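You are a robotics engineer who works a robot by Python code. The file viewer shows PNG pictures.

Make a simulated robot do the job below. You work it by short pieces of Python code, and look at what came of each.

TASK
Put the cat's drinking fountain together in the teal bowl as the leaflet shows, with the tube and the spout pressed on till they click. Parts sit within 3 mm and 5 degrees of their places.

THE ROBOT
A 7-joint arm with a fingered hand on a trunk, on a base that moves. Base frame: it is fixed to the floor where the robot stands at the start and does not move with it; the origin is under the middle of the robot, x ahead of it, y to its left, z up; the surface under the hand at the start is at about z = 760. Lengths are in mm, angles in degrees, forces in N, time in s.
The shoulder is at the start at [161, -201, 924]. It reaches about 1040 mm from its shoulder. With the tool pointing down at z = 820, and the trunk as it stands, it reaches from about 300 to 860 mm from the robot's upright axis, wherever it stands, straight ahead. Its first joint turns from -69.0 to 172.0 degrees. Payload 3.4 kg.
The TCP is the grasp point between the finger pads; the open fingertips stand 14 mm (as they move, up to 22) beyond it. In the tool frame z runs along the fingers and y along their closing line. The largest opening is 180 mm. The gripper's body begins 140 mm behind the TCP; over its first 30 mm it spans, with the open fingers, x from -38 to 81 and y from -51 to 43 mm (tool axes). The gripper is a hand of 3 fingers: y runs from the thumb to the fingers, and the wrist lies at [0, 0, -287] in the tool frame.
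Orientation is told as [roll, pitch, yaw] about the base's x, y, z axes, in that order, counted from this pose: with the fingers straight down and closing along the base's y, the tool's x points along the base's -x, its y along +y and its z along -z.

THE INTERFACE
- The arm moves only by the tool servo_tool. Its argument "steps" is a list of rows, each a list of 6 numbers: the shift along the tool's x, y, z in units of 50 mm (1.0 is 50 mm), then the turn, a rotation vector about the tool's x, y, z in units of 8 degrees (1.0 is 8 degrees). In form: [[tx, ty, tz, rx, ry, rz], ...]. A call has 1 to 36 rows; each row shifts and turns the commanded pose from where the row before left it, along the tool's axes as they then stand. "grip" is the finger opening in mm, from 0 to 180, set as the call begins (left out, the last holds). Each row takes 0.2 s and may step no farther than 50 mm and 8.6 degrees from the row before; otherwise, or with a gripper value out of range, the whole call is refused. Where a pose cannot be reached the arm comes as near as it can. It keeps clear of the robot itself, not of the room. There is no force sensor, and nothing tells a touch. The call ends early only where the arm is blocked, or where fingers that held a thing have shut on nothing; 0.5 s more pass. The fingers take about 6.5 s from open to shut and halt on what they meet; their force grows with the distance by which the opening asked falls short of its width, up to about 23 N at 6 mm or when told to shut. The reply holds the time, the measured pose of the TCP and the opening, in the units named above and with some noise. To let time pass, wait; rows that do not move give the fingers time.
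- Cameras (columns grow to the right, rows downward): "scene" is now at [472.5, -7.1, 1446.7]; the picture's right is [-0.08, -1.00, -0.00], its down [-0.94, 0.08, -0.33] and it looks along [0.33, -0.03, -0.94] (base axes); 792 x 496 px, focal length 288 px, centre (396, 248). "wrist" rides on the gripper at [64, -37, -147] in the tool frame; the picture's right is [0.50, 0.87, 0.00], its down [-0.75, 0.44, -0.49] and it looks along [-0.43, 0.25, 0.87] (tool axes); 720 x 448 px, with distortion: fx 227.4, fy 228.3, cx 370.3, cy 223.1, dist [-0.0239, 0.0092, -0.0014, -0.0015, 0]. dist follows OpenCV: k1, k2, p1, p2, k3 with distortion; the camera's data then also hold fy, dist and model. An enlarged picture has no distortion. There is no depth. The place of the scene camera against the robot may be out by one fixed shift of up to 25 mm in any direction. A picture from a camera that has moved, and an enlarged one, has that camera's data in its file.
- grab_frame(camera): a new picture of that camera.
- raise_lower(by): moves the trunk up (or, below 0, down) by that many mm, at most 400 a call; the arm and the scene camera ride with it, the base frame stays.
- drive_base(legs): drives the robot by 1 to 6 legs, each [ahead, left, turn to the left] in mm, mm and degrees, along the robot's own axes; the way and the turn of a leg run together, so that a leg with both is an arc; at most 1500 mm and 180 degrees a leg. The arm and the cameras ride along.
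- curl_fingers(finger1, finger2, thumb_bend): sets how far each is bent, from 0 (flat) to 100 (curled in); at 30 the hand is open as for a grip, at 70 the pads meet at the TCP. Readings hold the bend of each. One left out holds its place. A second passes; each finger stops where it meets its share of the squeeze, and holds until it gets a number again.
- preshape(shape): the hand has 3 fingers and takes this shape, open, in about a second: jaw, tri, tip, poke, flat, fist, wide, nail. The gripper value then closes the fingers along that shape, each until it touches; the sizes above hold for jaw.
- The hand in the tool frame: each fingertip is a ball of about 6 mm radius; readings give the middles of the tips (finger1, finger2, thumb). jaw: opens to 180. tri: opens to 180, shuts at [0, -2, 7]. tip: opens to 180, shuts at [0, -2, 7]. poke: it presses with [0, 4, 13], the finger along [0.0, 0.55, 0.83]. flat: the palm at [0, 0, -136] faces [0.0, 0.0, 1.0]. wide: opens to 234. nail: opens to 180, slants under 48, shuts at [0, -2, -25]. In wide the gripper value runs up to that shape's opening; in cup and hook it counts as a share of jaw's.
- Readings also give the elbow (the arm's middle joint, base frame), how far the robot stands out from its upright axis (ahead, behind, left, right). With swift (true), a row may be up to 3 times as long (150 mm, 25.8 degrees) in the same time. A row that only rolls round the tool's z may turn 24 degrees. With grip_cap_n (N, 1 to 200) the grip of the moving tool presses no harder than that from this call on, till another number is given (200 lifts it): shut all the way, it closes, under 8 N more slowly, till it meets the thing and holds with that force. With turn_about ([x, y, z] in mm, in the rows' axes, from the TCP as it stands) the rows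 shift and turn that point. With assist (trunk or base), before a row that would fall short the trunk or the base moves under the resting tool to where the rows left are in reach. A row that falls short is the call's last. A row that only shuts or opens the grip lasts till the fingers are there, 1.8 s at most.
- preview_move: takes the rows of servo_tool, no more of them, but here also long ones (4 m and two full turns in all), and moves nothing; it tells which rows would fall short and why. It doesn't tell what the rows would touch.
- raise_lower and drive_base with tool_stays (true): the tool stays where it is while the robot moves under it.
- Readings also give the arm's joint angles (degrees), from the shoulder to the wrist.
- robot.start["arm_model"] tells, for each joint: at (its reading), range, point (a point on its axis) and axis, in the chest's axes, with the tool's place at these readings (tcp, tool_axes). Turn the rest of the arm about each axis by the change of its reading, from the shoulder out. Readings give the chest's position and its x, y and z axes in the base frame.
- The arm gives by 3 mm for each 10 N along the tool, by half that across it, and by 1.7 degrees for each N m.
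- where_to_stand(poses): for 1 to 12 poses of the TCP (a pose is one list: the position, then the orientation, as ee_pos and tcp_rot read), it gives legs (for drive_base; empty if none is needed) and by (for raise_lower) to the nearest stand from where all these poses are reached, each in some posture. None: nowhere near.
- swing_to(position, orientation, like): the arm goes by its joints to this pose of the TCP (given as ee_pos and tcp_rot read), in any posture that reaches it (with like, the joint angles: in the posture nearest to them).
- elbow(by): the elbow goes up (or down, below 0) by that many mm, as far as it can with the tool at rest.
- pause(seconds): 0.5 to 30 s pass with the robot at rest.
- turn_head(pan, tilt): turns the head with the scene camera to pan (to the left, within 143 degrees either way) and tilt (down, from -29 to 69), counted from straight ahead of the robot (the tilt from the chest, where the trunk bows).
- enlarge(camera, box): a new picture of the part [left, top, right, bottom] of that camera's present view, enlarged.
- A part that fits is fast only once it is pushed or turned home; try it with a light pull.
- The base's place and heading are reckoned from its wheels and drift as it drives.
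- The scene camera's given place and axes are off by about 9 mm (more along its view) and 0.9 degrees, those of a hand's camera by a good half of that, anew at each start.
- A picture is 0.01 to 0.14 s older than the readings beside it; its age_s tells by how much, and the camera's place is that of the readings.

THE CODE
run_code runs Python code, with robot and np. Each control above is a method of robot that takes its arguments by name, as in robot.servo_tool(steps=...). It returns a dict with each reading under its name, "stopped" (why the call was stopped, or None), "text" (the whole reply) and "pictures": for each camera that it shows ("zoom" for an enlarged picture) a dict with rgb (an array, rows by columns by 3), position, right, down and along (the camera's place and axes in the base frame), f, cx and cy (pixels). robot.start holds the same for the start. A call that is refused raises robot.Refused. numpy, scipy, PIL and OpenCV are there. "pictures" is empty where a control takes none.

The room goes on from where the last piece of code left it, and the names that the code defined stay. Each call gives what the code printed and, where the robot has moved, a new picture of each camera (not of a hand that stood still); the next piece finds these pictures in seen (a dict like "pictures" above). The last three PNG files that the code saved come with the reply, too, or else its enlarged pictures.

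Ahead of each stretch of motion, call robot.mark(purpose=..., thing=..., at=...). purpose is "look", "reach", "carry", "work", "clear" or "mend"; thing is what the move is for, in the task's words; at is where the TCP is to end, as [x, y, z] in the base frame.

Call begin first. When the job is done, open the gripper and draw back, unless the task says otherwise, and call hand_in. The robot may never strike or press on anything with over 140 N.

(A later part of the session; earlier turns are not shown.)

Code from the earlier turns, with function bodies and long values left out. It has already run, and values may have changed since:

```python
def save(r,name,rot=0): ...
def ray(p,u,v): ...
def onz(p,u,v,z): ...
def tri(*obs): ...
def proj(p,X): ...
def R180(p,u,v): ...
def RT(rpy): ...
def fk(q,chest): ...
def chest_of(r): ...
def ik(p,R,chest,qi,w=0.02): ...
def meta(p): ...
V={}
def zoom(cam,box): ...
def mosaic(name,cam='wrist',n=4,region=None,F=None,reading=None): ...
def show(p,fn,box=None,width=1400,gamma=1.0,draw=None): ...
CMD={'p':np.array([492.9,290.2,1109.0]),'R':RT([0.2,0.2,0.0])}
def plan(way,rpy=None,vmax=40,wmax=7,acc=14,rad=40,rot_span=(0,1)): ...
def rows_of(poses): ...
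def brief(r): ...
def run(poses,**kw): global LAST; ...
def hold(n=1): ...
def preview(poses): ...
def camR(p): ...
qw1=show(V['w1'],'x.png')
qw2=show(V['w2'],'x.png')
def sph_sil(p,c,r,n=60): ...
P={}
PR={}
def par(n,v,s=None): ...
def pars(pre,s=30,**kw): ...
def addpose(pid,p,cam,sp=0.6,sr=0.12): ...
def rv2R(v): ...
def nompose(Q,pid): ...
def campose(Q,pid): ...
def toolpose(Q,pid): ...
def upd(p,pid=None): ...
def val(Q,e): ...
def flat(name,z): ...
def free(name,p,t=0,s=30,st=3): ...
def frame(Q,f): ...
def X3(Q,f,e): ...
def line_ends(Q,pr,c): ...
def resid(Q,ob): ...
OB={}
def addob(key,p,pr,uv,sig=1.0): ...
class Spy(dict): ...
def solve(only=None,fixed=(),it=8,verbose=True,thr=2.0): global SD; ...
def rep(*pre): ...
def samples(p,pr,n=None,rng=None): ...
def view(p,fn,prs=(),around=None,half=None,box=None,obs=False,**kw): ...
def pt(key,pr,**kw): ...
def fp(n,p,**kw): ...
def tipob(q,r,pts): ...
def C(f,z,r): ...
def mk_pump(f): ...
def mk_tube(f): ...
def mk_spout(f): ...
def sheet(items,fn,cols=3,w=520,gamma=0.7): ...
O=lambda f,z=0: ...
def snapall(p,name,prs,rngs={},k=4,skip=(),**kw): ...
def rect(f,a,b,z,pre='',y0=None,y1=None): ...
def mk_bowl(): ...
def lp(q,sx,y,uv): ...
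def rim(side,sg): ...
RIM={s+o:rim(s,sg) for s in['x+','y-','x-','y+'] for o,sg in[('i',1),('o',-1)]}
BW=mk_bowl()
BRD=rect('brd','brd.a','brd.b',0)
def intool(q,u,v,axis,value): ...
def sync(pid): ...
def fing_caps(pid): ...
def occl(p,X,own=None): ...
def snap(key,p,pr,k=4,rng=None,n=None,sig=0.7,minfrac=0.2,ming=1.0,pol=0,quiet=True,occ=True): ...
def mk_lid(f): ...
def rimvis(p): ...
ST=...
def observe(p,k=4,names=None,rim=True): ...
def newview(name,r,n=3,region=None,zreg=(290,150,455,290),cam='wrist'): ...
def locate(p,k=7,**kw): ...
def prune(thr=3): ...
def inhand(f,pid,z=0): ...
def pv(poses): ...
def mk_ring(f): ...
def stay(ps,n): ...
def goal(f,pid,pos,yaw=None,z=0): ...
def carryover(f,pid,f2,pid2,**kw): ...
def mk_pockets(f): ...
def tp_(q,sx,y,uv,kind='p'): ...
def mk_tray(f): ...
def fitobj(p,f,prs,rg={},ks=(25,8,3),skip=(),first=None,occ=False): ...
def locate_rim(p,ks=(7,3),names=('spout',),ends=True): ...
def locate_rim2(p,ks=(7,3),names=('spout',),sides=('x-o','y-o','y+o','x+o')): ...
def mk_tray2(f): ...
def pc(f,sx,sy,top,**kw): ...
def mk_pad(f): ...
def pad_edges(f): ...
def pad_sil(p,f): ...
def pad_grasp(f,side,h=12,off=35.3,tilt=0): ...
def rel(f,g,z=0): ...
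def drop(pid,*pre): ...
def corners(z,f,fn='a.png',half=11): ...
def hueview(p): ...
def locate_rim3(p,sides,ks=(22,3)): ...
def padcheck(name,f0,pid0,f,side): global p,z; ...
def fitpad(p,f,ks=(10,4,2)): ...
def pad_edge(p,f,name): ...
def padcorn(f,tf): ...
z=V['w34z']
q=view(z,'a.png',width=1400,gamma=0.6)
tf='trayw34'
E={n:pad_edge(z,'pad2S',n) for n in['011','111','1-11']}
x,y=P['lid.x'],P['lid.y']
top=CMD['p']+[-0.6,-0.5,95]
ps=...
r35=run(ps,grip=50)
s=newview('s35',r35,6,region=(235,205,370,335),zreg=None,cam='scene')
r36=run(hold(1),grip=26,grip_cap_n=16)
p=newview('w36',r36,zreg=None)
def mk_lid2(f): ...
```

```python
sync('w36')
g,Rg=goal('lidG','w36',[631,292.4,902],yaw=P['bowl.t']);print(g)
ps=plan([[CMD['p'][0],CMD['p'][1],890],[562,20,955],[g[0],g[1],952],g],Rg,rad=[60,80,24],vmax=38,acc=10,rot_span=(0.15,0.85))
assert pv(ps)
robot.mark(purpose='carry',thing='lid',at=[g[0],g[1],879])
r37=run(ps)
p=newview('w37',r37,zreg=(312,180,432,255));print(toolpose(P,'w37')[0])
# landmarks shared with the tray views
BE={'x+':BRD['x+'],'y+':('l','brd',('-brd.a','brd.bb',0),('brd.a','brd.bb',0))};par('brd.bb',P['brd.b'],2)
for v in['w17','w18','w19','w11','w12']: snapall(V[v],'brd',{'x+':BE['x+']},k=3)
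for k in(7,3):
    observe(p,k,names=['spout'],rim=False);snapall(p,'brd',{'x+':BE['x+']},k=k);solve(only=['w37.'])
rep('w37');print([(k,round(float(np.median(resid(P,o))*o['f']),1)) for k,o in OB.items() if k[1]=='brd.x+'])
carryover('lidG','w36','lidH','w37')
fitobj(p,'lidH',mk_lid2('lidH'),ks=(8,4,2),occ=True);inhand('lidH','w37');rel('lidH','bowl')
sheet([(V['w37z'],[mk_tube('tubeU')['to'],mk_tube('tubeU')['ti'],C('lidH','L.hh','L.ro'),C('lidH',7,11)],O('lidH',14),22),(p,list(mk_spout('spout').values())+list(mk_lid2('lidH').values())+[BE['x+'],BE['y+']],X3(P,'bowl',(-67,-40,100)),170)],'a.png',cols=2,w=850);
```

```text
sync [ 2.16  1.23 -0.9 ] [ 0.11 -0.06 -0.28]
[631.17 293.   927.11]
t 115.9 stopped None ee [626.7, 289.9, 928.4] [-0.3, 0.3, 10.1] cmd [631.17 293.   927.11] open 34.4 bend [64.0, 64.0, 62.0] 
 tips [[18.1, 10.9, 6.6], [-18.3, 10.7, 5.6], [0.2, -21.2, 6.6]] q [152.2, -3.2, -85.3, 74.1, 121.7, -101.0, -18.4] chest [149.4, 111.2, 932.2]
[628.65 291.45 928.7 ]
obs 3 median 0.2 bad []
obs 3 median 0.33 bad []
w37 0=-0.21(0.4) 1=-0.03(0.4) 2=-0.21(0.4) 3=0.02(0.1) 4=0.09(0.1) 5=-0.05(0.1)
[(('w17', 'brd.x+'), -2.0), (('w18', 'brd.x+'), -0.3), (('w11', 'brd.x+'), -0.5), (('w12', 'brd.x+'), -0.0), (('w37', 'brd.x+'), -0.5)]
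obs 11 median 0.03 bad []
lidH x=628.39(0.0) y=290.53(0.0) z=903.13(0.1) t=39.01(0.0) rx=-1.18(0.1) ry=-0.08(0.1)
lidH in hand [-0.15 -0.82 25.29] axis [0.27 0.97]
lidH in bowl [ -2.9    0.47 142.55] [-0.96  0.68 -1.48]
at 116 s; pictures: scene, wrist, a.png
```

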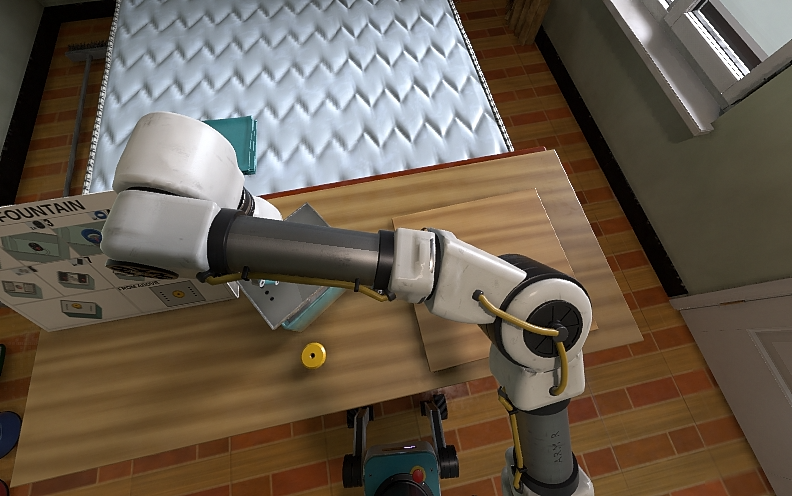

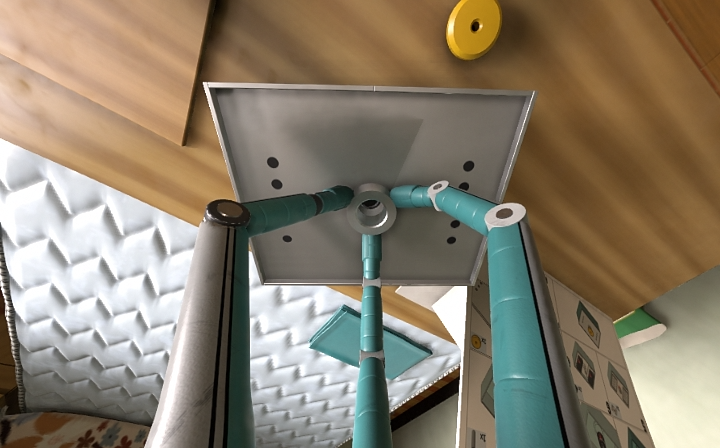

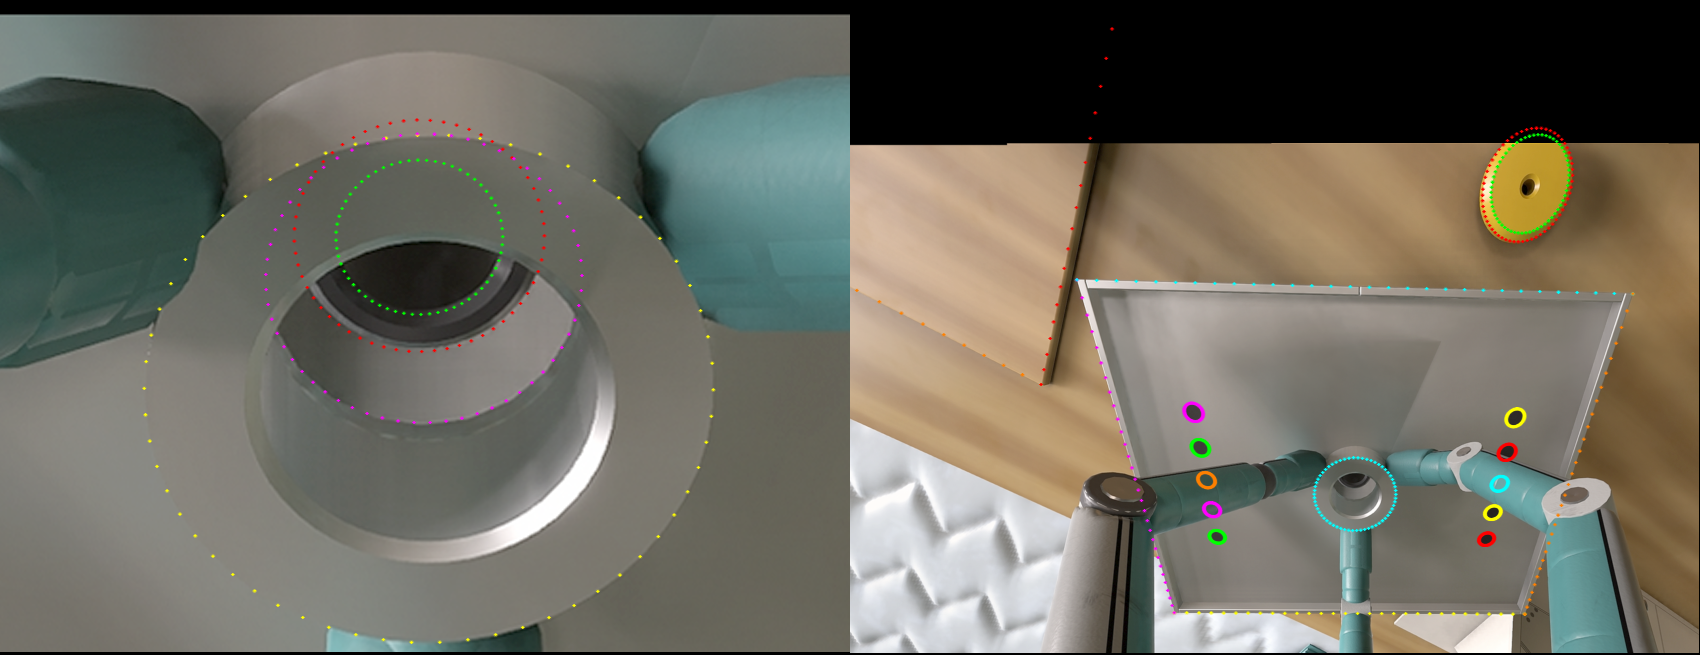

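```python
sync('w37')
g,Rg=goal('lidH','w37',[630.9,292.1,865],yaw=P['bowl.t']);print(g)
r38=run(plan([g+[0,0,29],g],Rg,vmax=8,acc=4,rad=5,rot_span=(0,.5)))
def lidcheck(name,r,f0,pid0,f):
    global p
    p=newview(name,r,zreg=(312,180,432,255))
    for k in(8,3):
        observe(p,k,names=['spout'],rim=False);snapall(p,'brd',{'x+':BE['x+']},k=k);solve(only=[name+'.'])
    rep(name);print(toolpose(P,name)[0])
    carryover(f0,pid0,f,name)
    fitobj(p,f,mk_lid2(f),ks=(8,4,2),occ=True);inhand(f,name);rel(f,'bowl')
    s=newview('s'+name[1:],r,6,region=(235,255,367,338),zreg=None,cam='scene');snap('bowl.bx-',s,BW['bx-'],k=4);solve(only=[s['pid']+'.'])
    sheet([(V[name+'z'],[mk_tube('tubeU')['to'],mk_tube('tubeU')['ti'],C(f,'L.hh','L.ro')],O(f,24),22),(s,list(mk_lid2(f).values())[:4]+[RIM['x-o'],BW['bx-']],X3(P,'bowl',(-67,40,100)),70)],'a.png',cols=2,w=850)
lidcheck('w38',r38,'lidH','w37','lidI')
```

```text
sync [-2.9  -1.57  1.3 ] [-0.36  0.33 -0.12]
[630.79 292.48 890.3 ]
t 117.7 stopped None ee [631.8, 294.2, 888.7] [0.9, 0.1, 11.7] cmd [630.79 292.48 890.3 ] open 34.4 bend [64.0, 64.0, 62.0] 
 tips [[18.1, 10.9, 6.6], [-18.3, 10.7, 5.6], [0.2, -21.2, 6.6]] q [149.1, -1.6, -87.0, 79.2, 119.6, -96.4, -18.2] chest [149.4, 111.0, 932.3]
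obs 3 median 0.19 bad []
obs 3 median 0.03 bad []
w38 0=-0.51(0.4) 1=-0.02(0.4) 2=-0.51(0.4) 3=0.04(0.1) 4=0.14(0.1) 5=-0.11(0.1)
[631.92 294.3  888.48]
obs 11 median 0.02 bad []
lidI x=632.03(0.0) y=293.88(0.0) z=863.17(0.1) t=40.42(0.0) rx=-0.06(0.1) ry=0.00(0.1)
lidI in hand [-0.12 -0.86 25.29] axis [0.21 1.02]
lidI in bowl [  2.04   0.67 102.6 ] [-0.05  0.04 -0.06]
obs 1 median 0.16 bad []
at 118 s; pictures: scene, wrist, a.png
```

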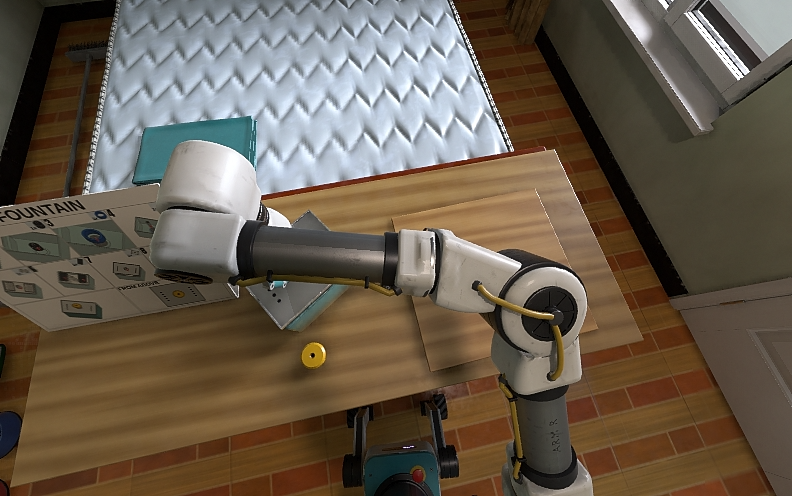

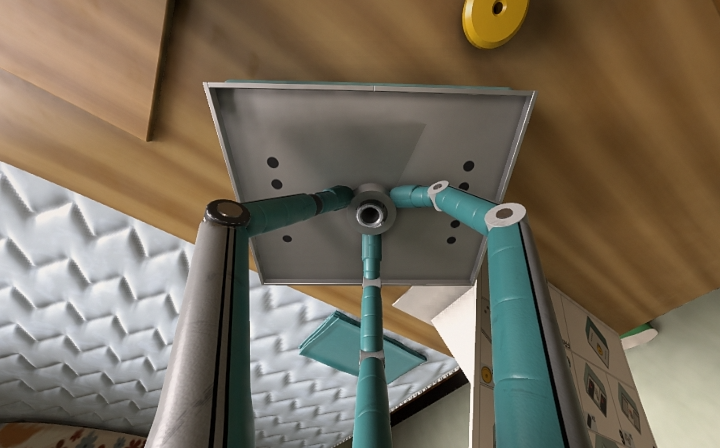

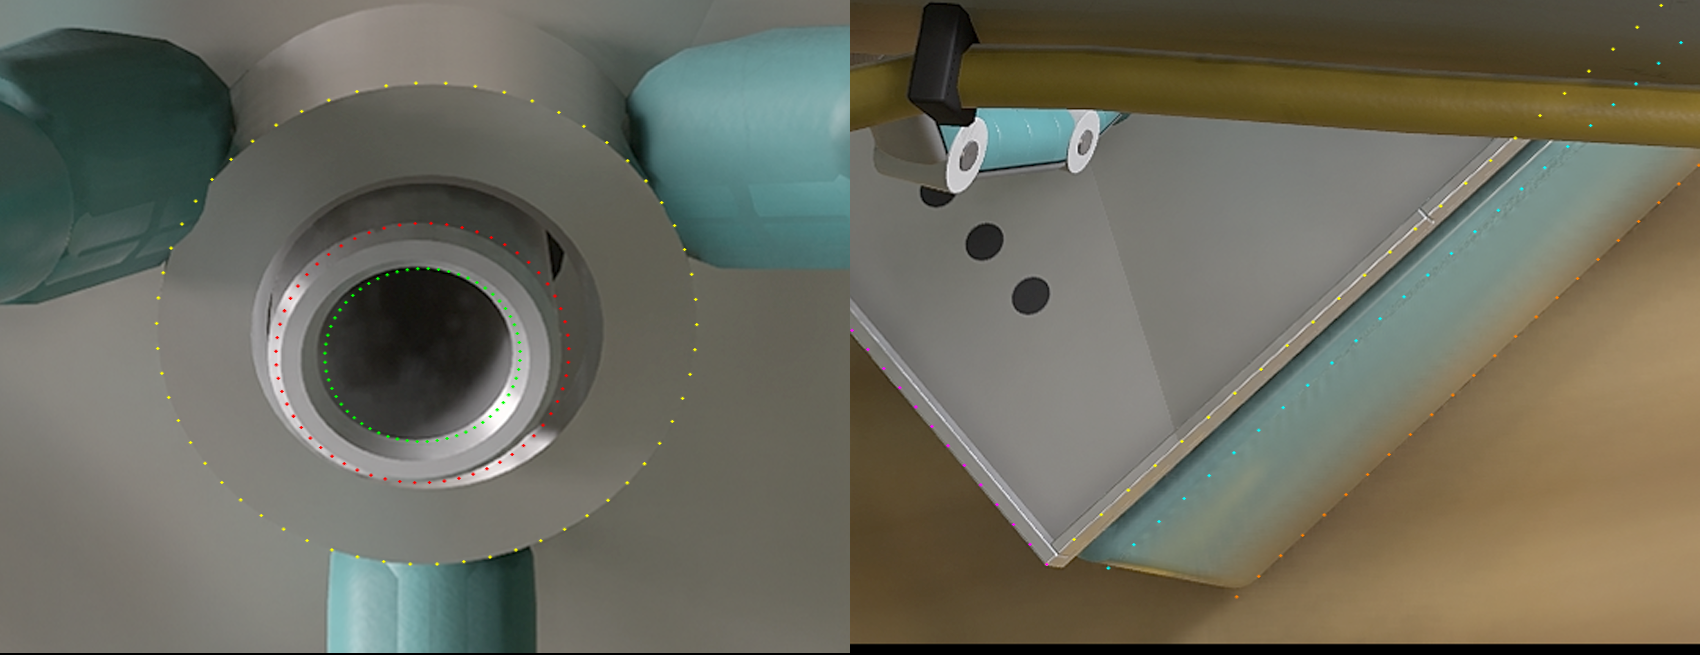

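```python
sync('w38')
g=CMD['p']+[-1.1,-1.5,-10.5]
r39=run(plan([g+[0,0,9],g],vmax=2.6,acc=1.8,rad=1.5))
lidcheck('w39',r39,'lidI','w38','lidS')
```

```text
sync [ 1.13  1.82 -1.82] [-0.01 -0.05 -0.05]
t 119.2 stopped None ee [630.5, 291.5, 878.5] [0.9, 0.0, 11.7] cmd [630.82 292.8  877.98] open 34.4 bend [64.0, 64.0, 62.0] 
 tips [[18.1, 10.9, 6.6], [-18.3, 10.7, 5.6], [-0.3, -22.2, 5.5]] q [148.3, -0.8, -87.3, 81.2, 119.0, -95.4, -17.4] chest [149.2, 110.9, 932.4]
obs 2 median 0.29 bad []
obs 3 median 0.35 bad []
w39 0=-0.18(0.4) 1=-0.93(0.4) 2=0.17(0.4) 3=-0.12(0.1) 4=0.06(0.1) 5=0.07(0.1)
[629.43 293.37 876.51]
obs 11 median 0.28 bad []
lidS x=629.67(0.0) y=292.88(0.0) z=851.45(0.1) t=40.57(0.0) rx=-0.12(0.1) ry=0.07(0.1)
lidS in hand [-0.18 -0.89 25.05] axis [0.01 0.95]
lidS in bowl [-0.4   1.44 90.88] [-0.05  0.13  0.09]
obs 1 median 0.16 bad []
at 119 s; pictures: scene, wrist, a.png
```

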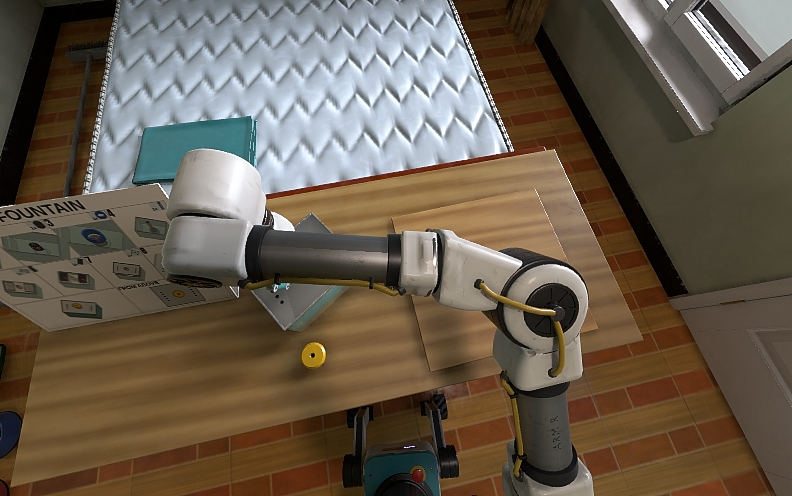

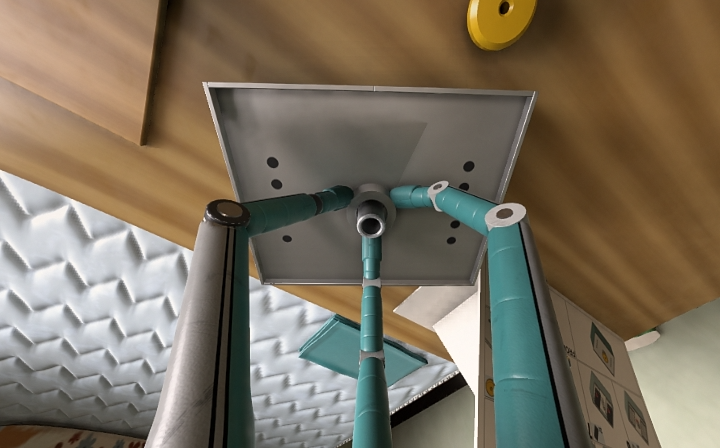

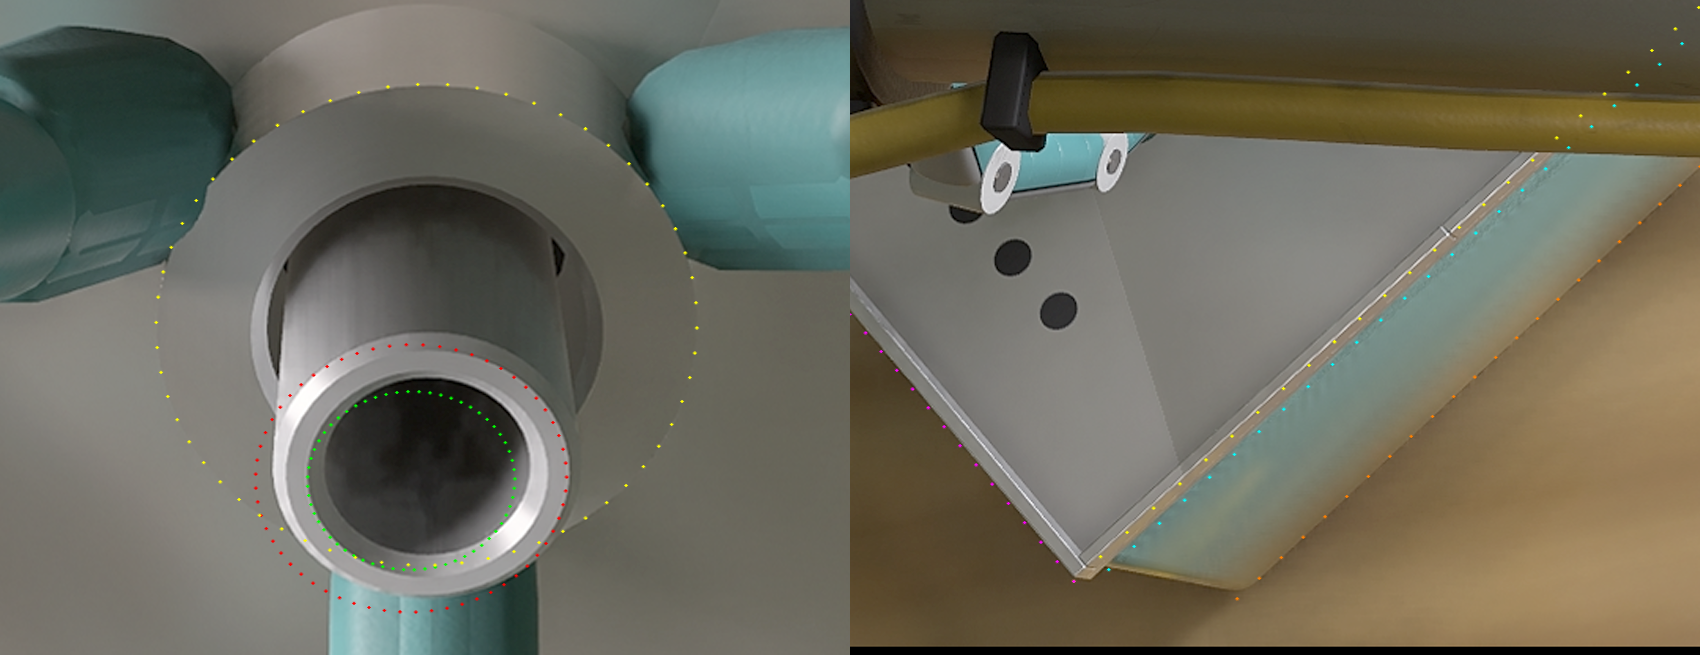

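```python
for i in range(3): PR[f'w39.{i}']=(0,1.2)
drop('w39','lidS')
for k in(14,3):
    snapall(V['w39z'],'tubeU',{k:mk_tube('tubeU')[k] for k in['to','ti']},k=k,occ=False);solve(only=['w39.'])
carryover('lidI','w38','lidS','w39');fitobj(p,'lidS',mk_lid2('lidS'),ks=(8,4,2),occ=True);rel('lidS','bowl');print(toolpose(P,'w39')[0])
par('Sp.hb',12,5)
for v in['w3','w2','w37','w17']: upd(V[v]);print(snap('spout.b',V[v],C('spout','Sp.hb','Sp.r'),k=8,rng=(-55,55),occ=False))
solve(only=['Sp.hb']);rep('Sp','spout')
SPV=lambda f:list(mk_spout(f).values())+[C(f,'Sp.hb','Sp.r')]
upd(V['w11']);c8=tri((upd(dict(qw1)),827,538),(upd(dict(qw2)),1325,810))[0]
sheet([(V['w3'],SPV('spout'),O('spout',14),42),(V['w37'],SPV('spout'),O('spout',14),42),(V['w2'],[],c8,40),(V['w11'],[],c8,42)],'a.png',cols=2,w=650,gamma=0.6);
```

```text
obs 5 median 0.4 bad [(('w39', 'brd.x+'), 2.5)]
obs 5 median 0.39 bad [(('w39', 'brd.x+'), 2.5)]
obs 11 median 0.28 bad []
lidS x=630.43(0.0) y=292.32(0.0) z=852.66(0.1) t=40.51(0.0) rx=-0.08(0.1) ry=0.18(0.1)
lidS in bowl [-0.19  0.51 92.09] [0.05 0.19 0.03]
[630.24 292.79 877.72]
71
45
72
72
obs 4 median 0.2 bad []
Sp r=27.02 h=18.83 rt=22.97 ht=22.83 hb=12.72(0.1)
spout x=454.77 y=283.13
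at 119 s; pictures: a.png
```

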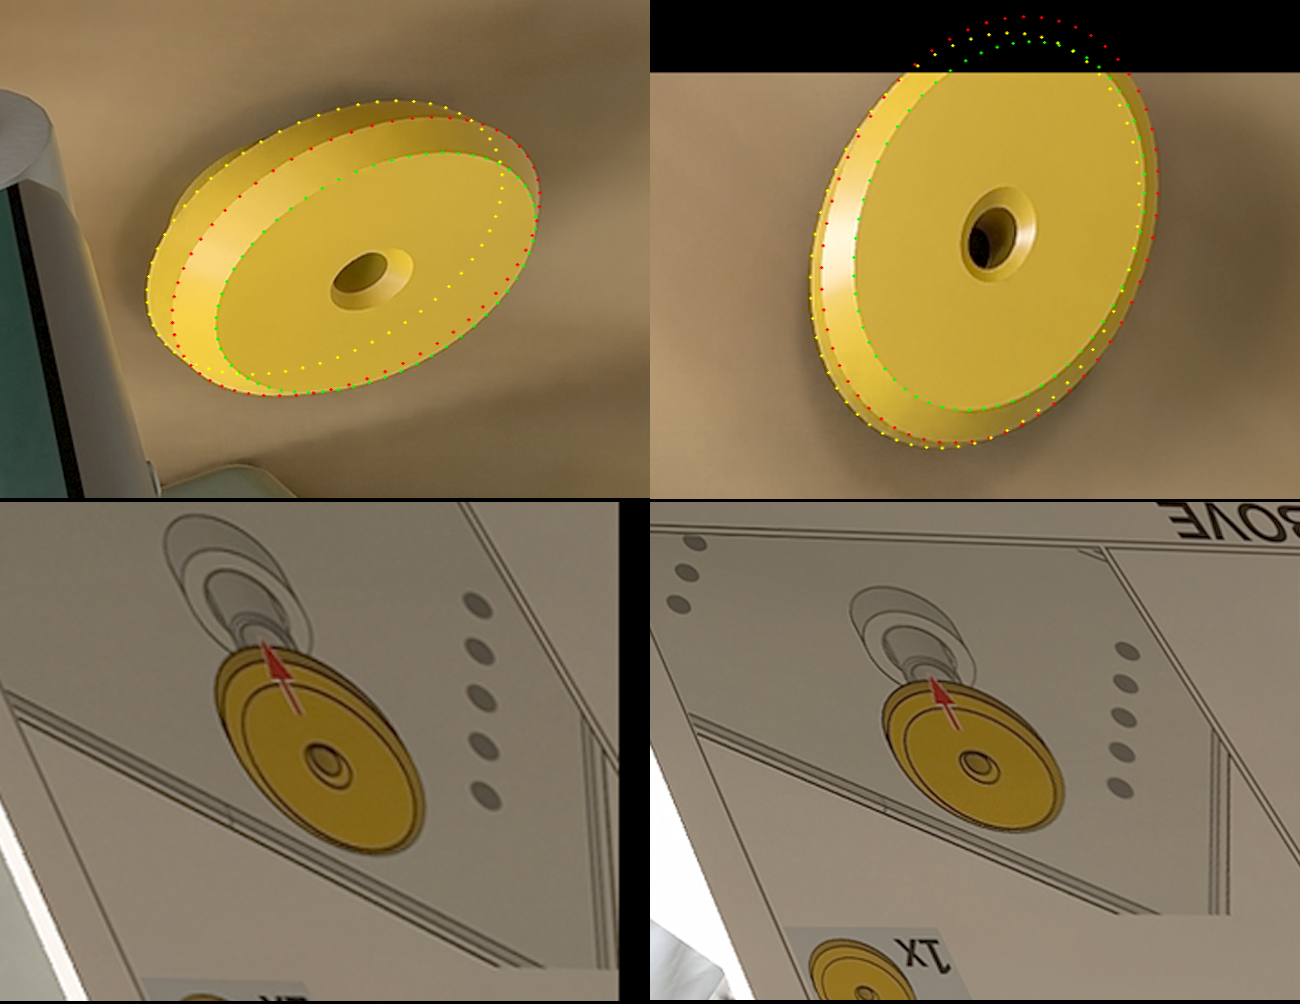

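```python
x,y=P['spout.x'],P['spout.y']
top=CMD['p']+[0,0,58]
ps=plan([top,[x,y,932],[x,y,815]],[0,0,48],rad=[25,45],vmax=36,acc=11,wmax=7,rot_span=(.15,.7))
assert pv(ps)
robot.mark(purpose='clear',thing='lid',at=list(top))
run(hold(1),grip=48)
robot.mark(purpose='reach',thing='spout',at=[x,y,784.4])
r40=run(ps,grip=72)
p=newview('w40',r40,zreg=(312,150,432,225))
for k in(8,3):
    observe(p,k,names=['spout'],rim=False);snap('bowl.bx-',p,BW['bx-'],k=k);solve(only=['w40.'])
rep('w40');print(toolpose(P,'w40')[0])
view(p,'a.png',SPV('spout')+list(mk_lid2('lidS').values())+[BW['bx-'],mk_tube('tubeU')['to']],width=1400,gamma=0.8);
```

```text
t 120.6 stopped None ee [630.1, 291.9, 878.2] [0.9, 0.0, 11.7] cmd [630.82 292.8  877.98] open 48.2 bend [60.0, 59.0, 59.0] 
 tips [[26.4, 15.8, 7.1], [-26.0, 14.9, 7.1], [-0.5, -29.8, 6.8]] q [148.3, -0.9, -87.3, 81.2, 119.0, -95.4, -17.4] chest [149.1, 110.9, 932.4]
t 124.3 stopped None ee [455.3, 281.9, 814.6] [0.2, -0.2, 48.2] cmd [454.77 283.13 815.  ] open 71.8 bend [54.0, 54.0, 54.0] 
 tips [[36.7, 21.8, 6.9], [-36.4, 20.6, 7.1], [-0.1, -42.5, 6.9]] q [146.9, 3.7, -81.2, 115.5, 119.2, -86.9, -25.0] chest [150.6, 110.8, 930.5]
obs 3 median 0.17 bad []
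obs 3 median 0.05 bad []
w40 0=0.75(0.3) 1=0.66(0.3) 2=-0.15(0.4) 3=0.08(0.1) 4=-0.05(0.1) 5=-0.09(0.1)
[454.57 282.09 814.41]
at 124 s; pictures: scene, wrist, a.png
```

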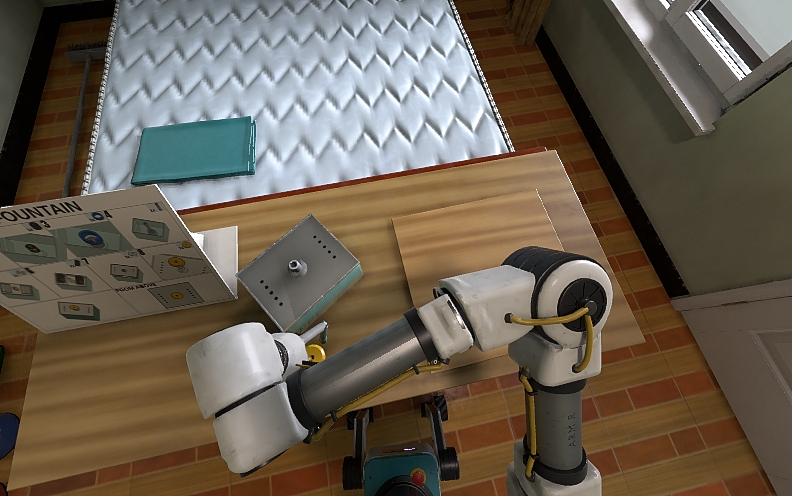

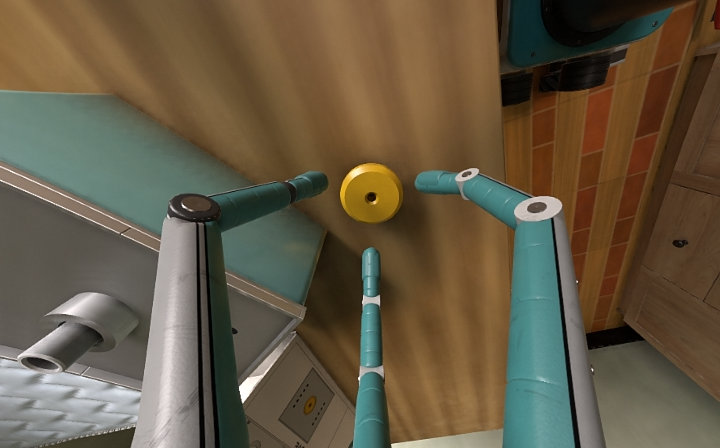

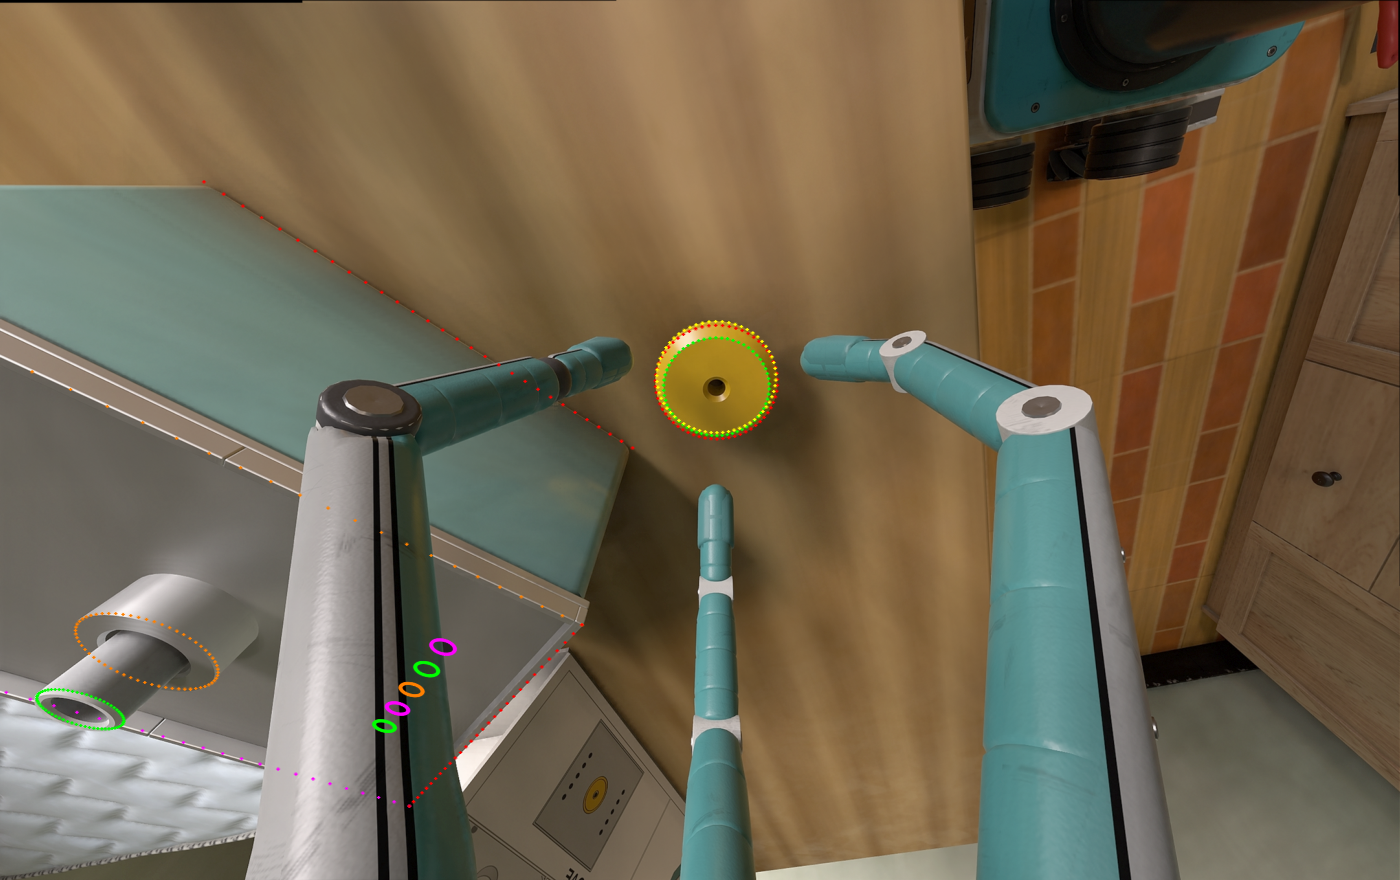

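```python
sync('w40')
r41=run(plan([[x,y-0.2,800],[x,y-0.2,784.1]],[0,0,48],vmax=9,acc=5,rad=6),grip=64)
p=newview('w41',r41,region=(0,0,480,280),zreg=(312,165,432,240))
for k in(8,3):
    observe(p,k,names=['spout'],rim=False);snap('bowl.bx-',p,BW['bx-'],k=k);solve(only=['w41.'])
tp,Rt=toolpose(P,'w41');print(tp,'tip height on spout',tp[2]-7-P['tab.z'])
if 15.3<tp[2]-7-P['tab.z']<18:
    r42=run(hold(1),grip=44,grip_cap_n=200)
    SPO=ST.pop('spout')
    p=newview('w42',r42,region=(0,0,480,280),zreg=(300,160,445,255))
    free('spG',O('spout'),st=2)
    fitobj(V['w42z'],'spG',mk_spout('spG'),ks=(22,6,3),first=['o']);inhand('spG','w42',16)
    view(V['w42z'],'a.png',SPV('spG'),around=O('spG',16),half=42,width=1000);
```

```text
sync [-0.21 -1.05 -0.59] [ 0.35 -0.05  0.15]
t 125.9 stopped None ee [456.1, 281.0, 782.8] [0.1, 0.4, 48.1] cmd [454.77 282.93 784.1 ] open 62.3 bend [56.0, 56.0, 56.0] 
 tips [[33.5, 18.7, 8.0], [-32.9, 18.8, 7.6], [0.0, -37.1, 8.5]] q [144.2, 3.0, -84.6, 117.1, 115.8, -84.5, -24.3] chest [149.7, 110.7, 934.0]
obs 3 median 0.16 bad []
obs 3 median 0.04 bad []
[455.03 283.42 783.74] tip height on spout 16.16655094191185
t 127.1 stopped None ee [455.9, 281.3, 783.1] [0.1, 0.4, 48.1] cmd [454.77 282.93 784.1 ] open 50.1 bend [59.0, 59.0, 59.0] 
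 tips [[26.4, 16.1, 7.4], [-26.1, 16.4, 6.0], [-0.1, -27.5, 6.3]] q [144.2, 3.0, -84.6, 117.1, 115.9, -84.5, -24.3] chest [149.7, 110.7, 934.0]
Traceback (most recent call last):
  File "code81", line 13, in <module>
    fitobj(V['w42z'],'spG',mk_spout('spG'),ks=(22,6,3),first=['o']);inhand('spG','w42',16)
    ~~~~~~^^^^^^^^^^^^^^^^^^^^^^^^^^^^^^^^^^^^^^^^^^^^^^^^^^^^^^^^^
  File "code44", line 10, in fitobj
    snapall(p,f,prs if (i or not first) else {n:prs[n] for n in first},rg,k=k,skip=skip,occ=occ);solve(only=[f+'.'],verbose=i==len(ks)-1)
                                                                                                 ~~~~~^^^^^^^^^^^^^^^^^^^^^^^^^^^^^^^^^^^
  File "code17", line 97, in solve
    if i>3 and np.abs(d).max()<0.01: break
               ~~~~~~~~~~~~~^^
ValueError: zero-size array to reduction operation maximum which has no identity
at 127 s; pictures: scene, wrist, 833_zoom.png, 834_zoom.png, 835_zoom.png
```

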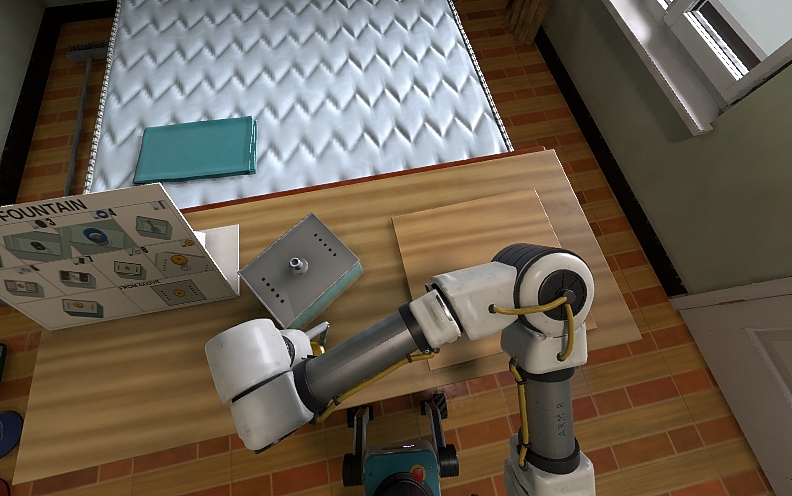

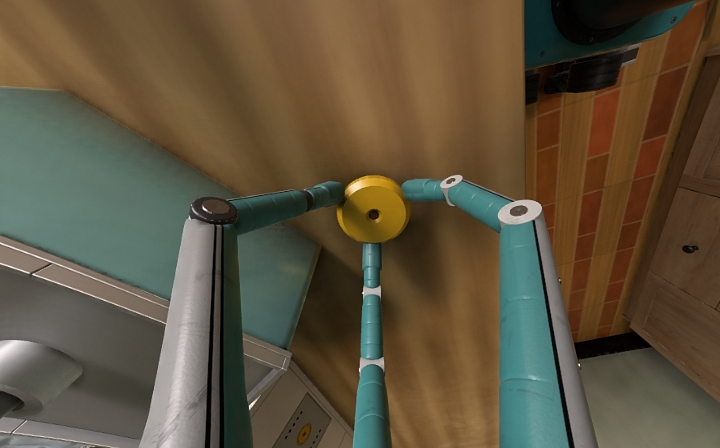

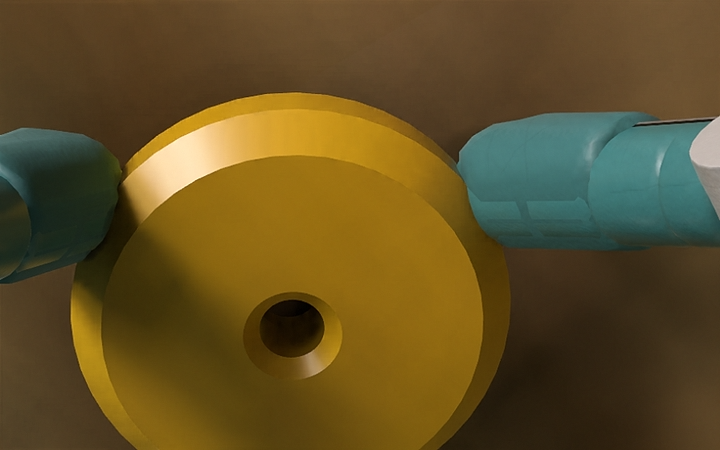

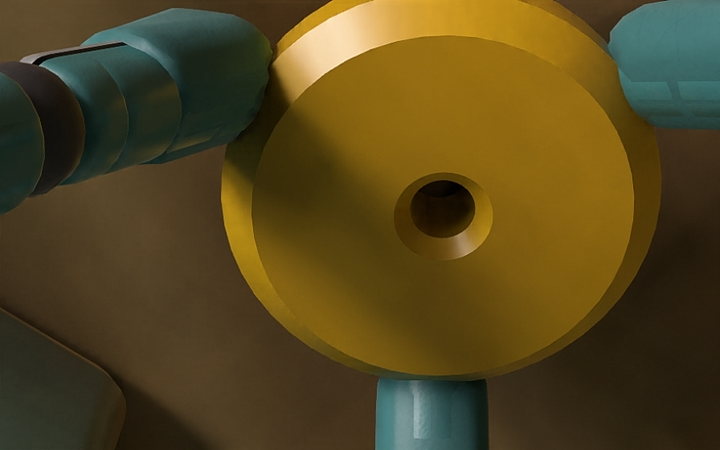

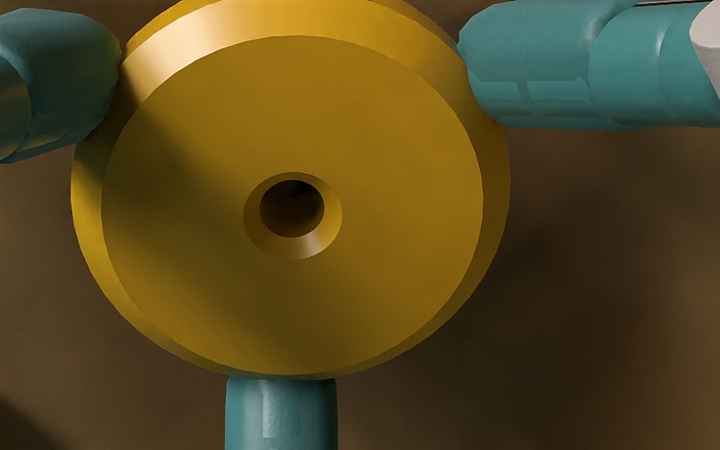

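```python
par('Sp.rh',6,1);par('Sp.ri',4,1)
def mk_sp(f): return dict(mk_spout(f),b=C(f,'Sp.hb','Sp.r'),h=C(f,'Sp.ht','Sp.rh'),i=C(f,'Sp.ht -2','Sp.ri'))
SR={'b':(-40,40)}
snapall(V['w41z'],'spoutz',mk_sp('spout'),SR,k=3,occ=False);solve(only=['Sp.rh','Sp.ri']);rep('Sp')
c41,R41=campose(P,'w41')
z=V['w42z'];upd(z)
# seed from the dark hole
g_=z['rgb'].astype(float).sum(2);u=proj(z,O('spout',21))[0].astype(int);w=g_[u[1]-70:u[1]+70,u[0]-70:u[0]+70];yy,xx=np.nonzero(w<110)
c=onz(z,xx.mean()+u[0]-70,yy.mean()+u[1]-70,P['tab.z']+21.5);print(c)
free('spG',[c[0],c[1],P['tab.z']+.5],st=2)
fitobj(z,'spG',mk_sp('spG'),SR,ks=(8,4,2));inhand('spG','w42',16);print(toolpose(P,'w42')[0])
view(z,'a.png',mk_sp('spG'),around=O('spG',16),half=36,width=900);
```

```text
obs 2 median 0.33 bad []
Sp r=27.02 h=18.83 rt=22.97 ht=22.83 hb=12.72 rh=5.98(0.0) ri=3.94(0.0)
[454.26 284.88 782.07]
obs 5 median 0.34 bad []
spG x=454.53(0.1) y=284.15(0.2) z=762.38(0.2) t=0.00(30.0) rx=-0.90(0.3) ry=-1.27(0.3)
spG in hand [-0.16  1.59  5.53] axis [0.58 1.49]
[455.27 283.26 783.92]
at 127 s; pictures: a.png
```

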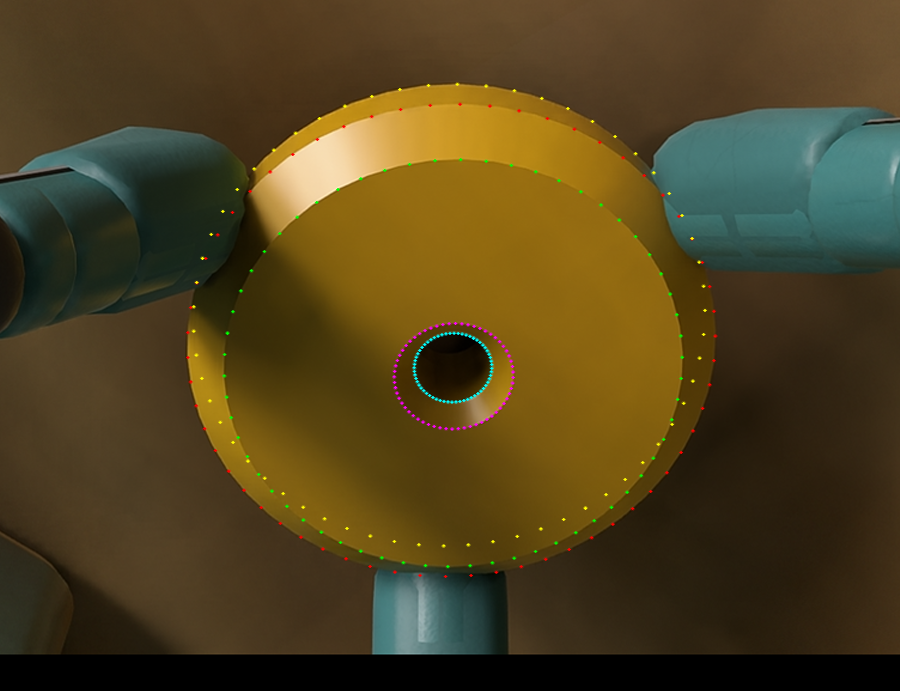

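```python
s=newview('s42',r42,6,region=(232,205,370,335),zreg=None,cam='scene')
free('lidF',O('lidS'),t=P['lidS.t'],st=0.1,s=1);free('tubeV',O('tubeU',94)-[0,0,94],st=0.3,s=1)
for k in(4,2):
    for v in['s42','w40','w41']:
        snapall(V[v],'lidF',{n:pr for n,pr in mk_lid2('lidF').items() if n[0]!='o'},k=k);snapall(V[v],'tubeV',{'to':mk_tube('tubeV')['to']},{'to':(100,260)},k=k)
    snap('bowl.bx-',s,BW['bx-'],k=k)
    solve(only=['lidF','tubeV','s42.'])
rel('lidF','bowl');rel('tubeV','bowl',94);rel('tubeV','lidF',94);T=O('tubeV',94);print(T)
sync('w42')
g,Rg=goal('spG','w42',[T[0],T[1],902]);print(g)
ps=plan([[CMD['p'][0],CMD['p'][1],942],[g[0],g[1],942],g],Rg,rad=[45,20],vmax=34,acc=10,rot_span=(0.3,0.85))
robot.mark(purpose='carry',thing='spout',at=[g[0],g[1],904])
r43=run(ps)
def spcheck(name,r,f0,pid0,f):
    global p,z
    p=newview(name,r,region=(150,20,600,310),zreg=(300,160,445,255));z=V[name+'z']
    for i in range(3): PR[f'{name}.{i}']=(0,1.0)
    for k in(9,4,2):
        snapall(p,'lidF',{n:pr for n,pr in mk_lid2('lidF').items() if n[0]=='d' or (n[0]=='o' and k==2)},k=k);solve(only=[name+'.'],verbose=k==2)
    rep(name);print(toolpose(P,name)[0])
    carryover(f0,pid0,f,name)
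    fitobj(z,f,mk_sp(f),SR,ks=(10,4,2));inhand(f,name,16);rel(f,'tubeV');rel(f,'bowl')
    sheet([(p,list(mk_lid2('lidF').values()),O('lidF',10),120),(z,list(mk_sp(f).values())+[C('lidF','L.hh','L.ro'),mk_tube('tubeV')['to']],O(f,10),36)],'a.png',cols=2,w=850)
spcheck('w43',r43,'spG','w42','spH')
```

```text
obs 14 median 0.36 bad []
obs 14 median 0.36 bad []
lidF in bowl [-0.19  0.93 92.52] [-0.    0.02 -0.04]
tubeV in bowl [  0.54   0.28 134.58] [  0.05  -0.09 -40.48]
tubeV in lidF [ 0.71 -0.65 42.06] [  0.07  -0.11 -40.45]
[631.14 292.61 895.15]
sync [ 0.5   0.33 -0.18] [-0.34  0.23  0.16]
[632.36 291.38 923.49]
t 130.3 stopped None ee [632.4, 291.6, 923.8] [1.3, 0.3, 48.3] cmd [632.36 291.38 923.49] open 49.7 bend [59.0, 59.0, 59.0] 
 tips [[26.4, 16.1, 7.4], [-26.1, 16.4, 6.0], [-0.1, -27.5, 6.3]] q [146.2, -3.3, -78.8, 74.1, 115.8, -105.0, -54.5] chest [150.2, 111.1, 933.9]
obs 12 median 0.14 bad []
w43 0=-0.51(0.4) 1=0.85(0.3) 2=-0.74(0.2) 3=0.02(0.1) 4=0.06(0.1) 5=-0.02(0.0)
[631.34 293.44 924.3 ]
obs 5 median 0.35 bad []
spH x=630.08(0.1) y=294.92(0.2) z=902.76(0.2) t=0.11(30.0) rx=0.08(0.3) ry=-0.30(0.3)
spH in hand [-0.22  1.85  5.59] axis [0.56 1.46]
spH in tubeV [ -1.04   2.31 101.6 ] [ 0.03 -0.21  0.11]
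spH in bowl [  1.24   2.72 142.18] [  0.08  -0.3  -40.38]
at 130 s; pictures: scene, wrist, a.png
```

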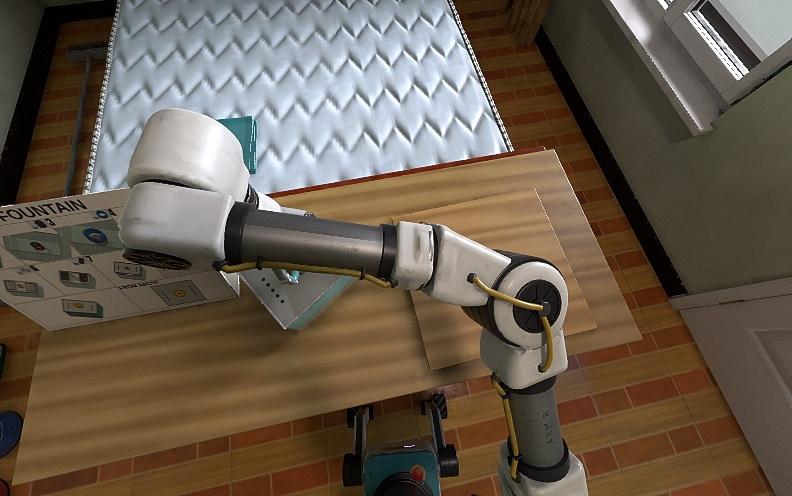

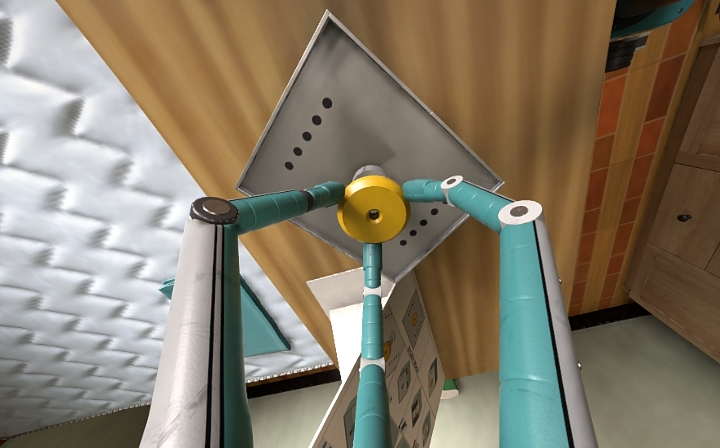

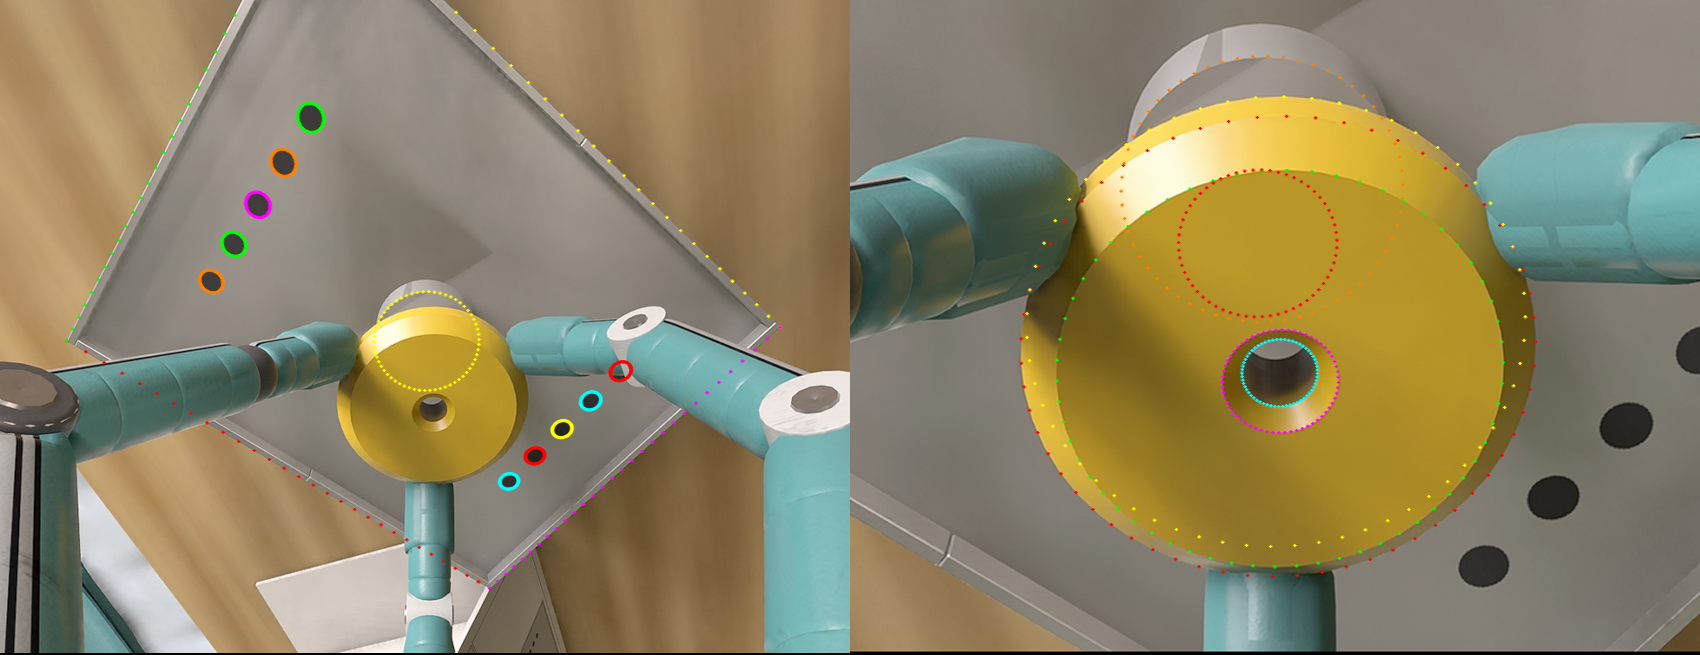

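```python
sync('w43')
g=CMD['p']+[0.85,-2.0,888.5-P['spH.z']]
robot.mark(purpose='work',thing='spout',at=list(g-[0,0,6]))
r44=run(plan([g+[0,0,10.5],g],vmax=3.5,acc=2.2,rad=2))
spcheck('w44',r44,'spH','w43','spI')
```

```text
sync [-1.02  2.06  0.81] [ 0.08 -0.34  0.11]
t 131.9 stopped None ee [632.7, 287.9, 913.0] [1.3, 0.0, 48.2] cmd [632.19 291.44 910.04] open 50.1 bend [59.0, 59.0, 59.0] 
 tips [[26.4, 16.1, 7.4], [-26.1, 16.4, 6.0], [-0.1, -27.5, 6.3]] q [145.1, -2.2, -79.1, 76.4, 115.1, -103.9, -53.8] chest [149.5, 111.0, 934.1]
obs 13 median 0.12 bad []
w44 0=-0.16(0.3) 1=1.41(0.3) 2=0.44(0.2) 3=0.03(0.1) 4=0.02(0.1) 5=0.08(0.0)
[632.24 290.45 913.2 ]
obs 5 median 0.35 bad []
spI x=631.09(0.1) y=292.38(0.2) z=892.26(0.2) t=0.04(30.0) rx=1.20(0.3) ry=-0.68(0.3)
spI in hand [-0.29  1.95  5.  ] axis [1.33 1.08]
spI in tubeV [-0.05 -0.23 91.11] [ 1.15 -0.59  0.03]
spI in bowl [  0.36   0.14 131.68] [  1.2   -0.68 -40.45]
at 132 s; pictures: scene, wrist, a.png
```

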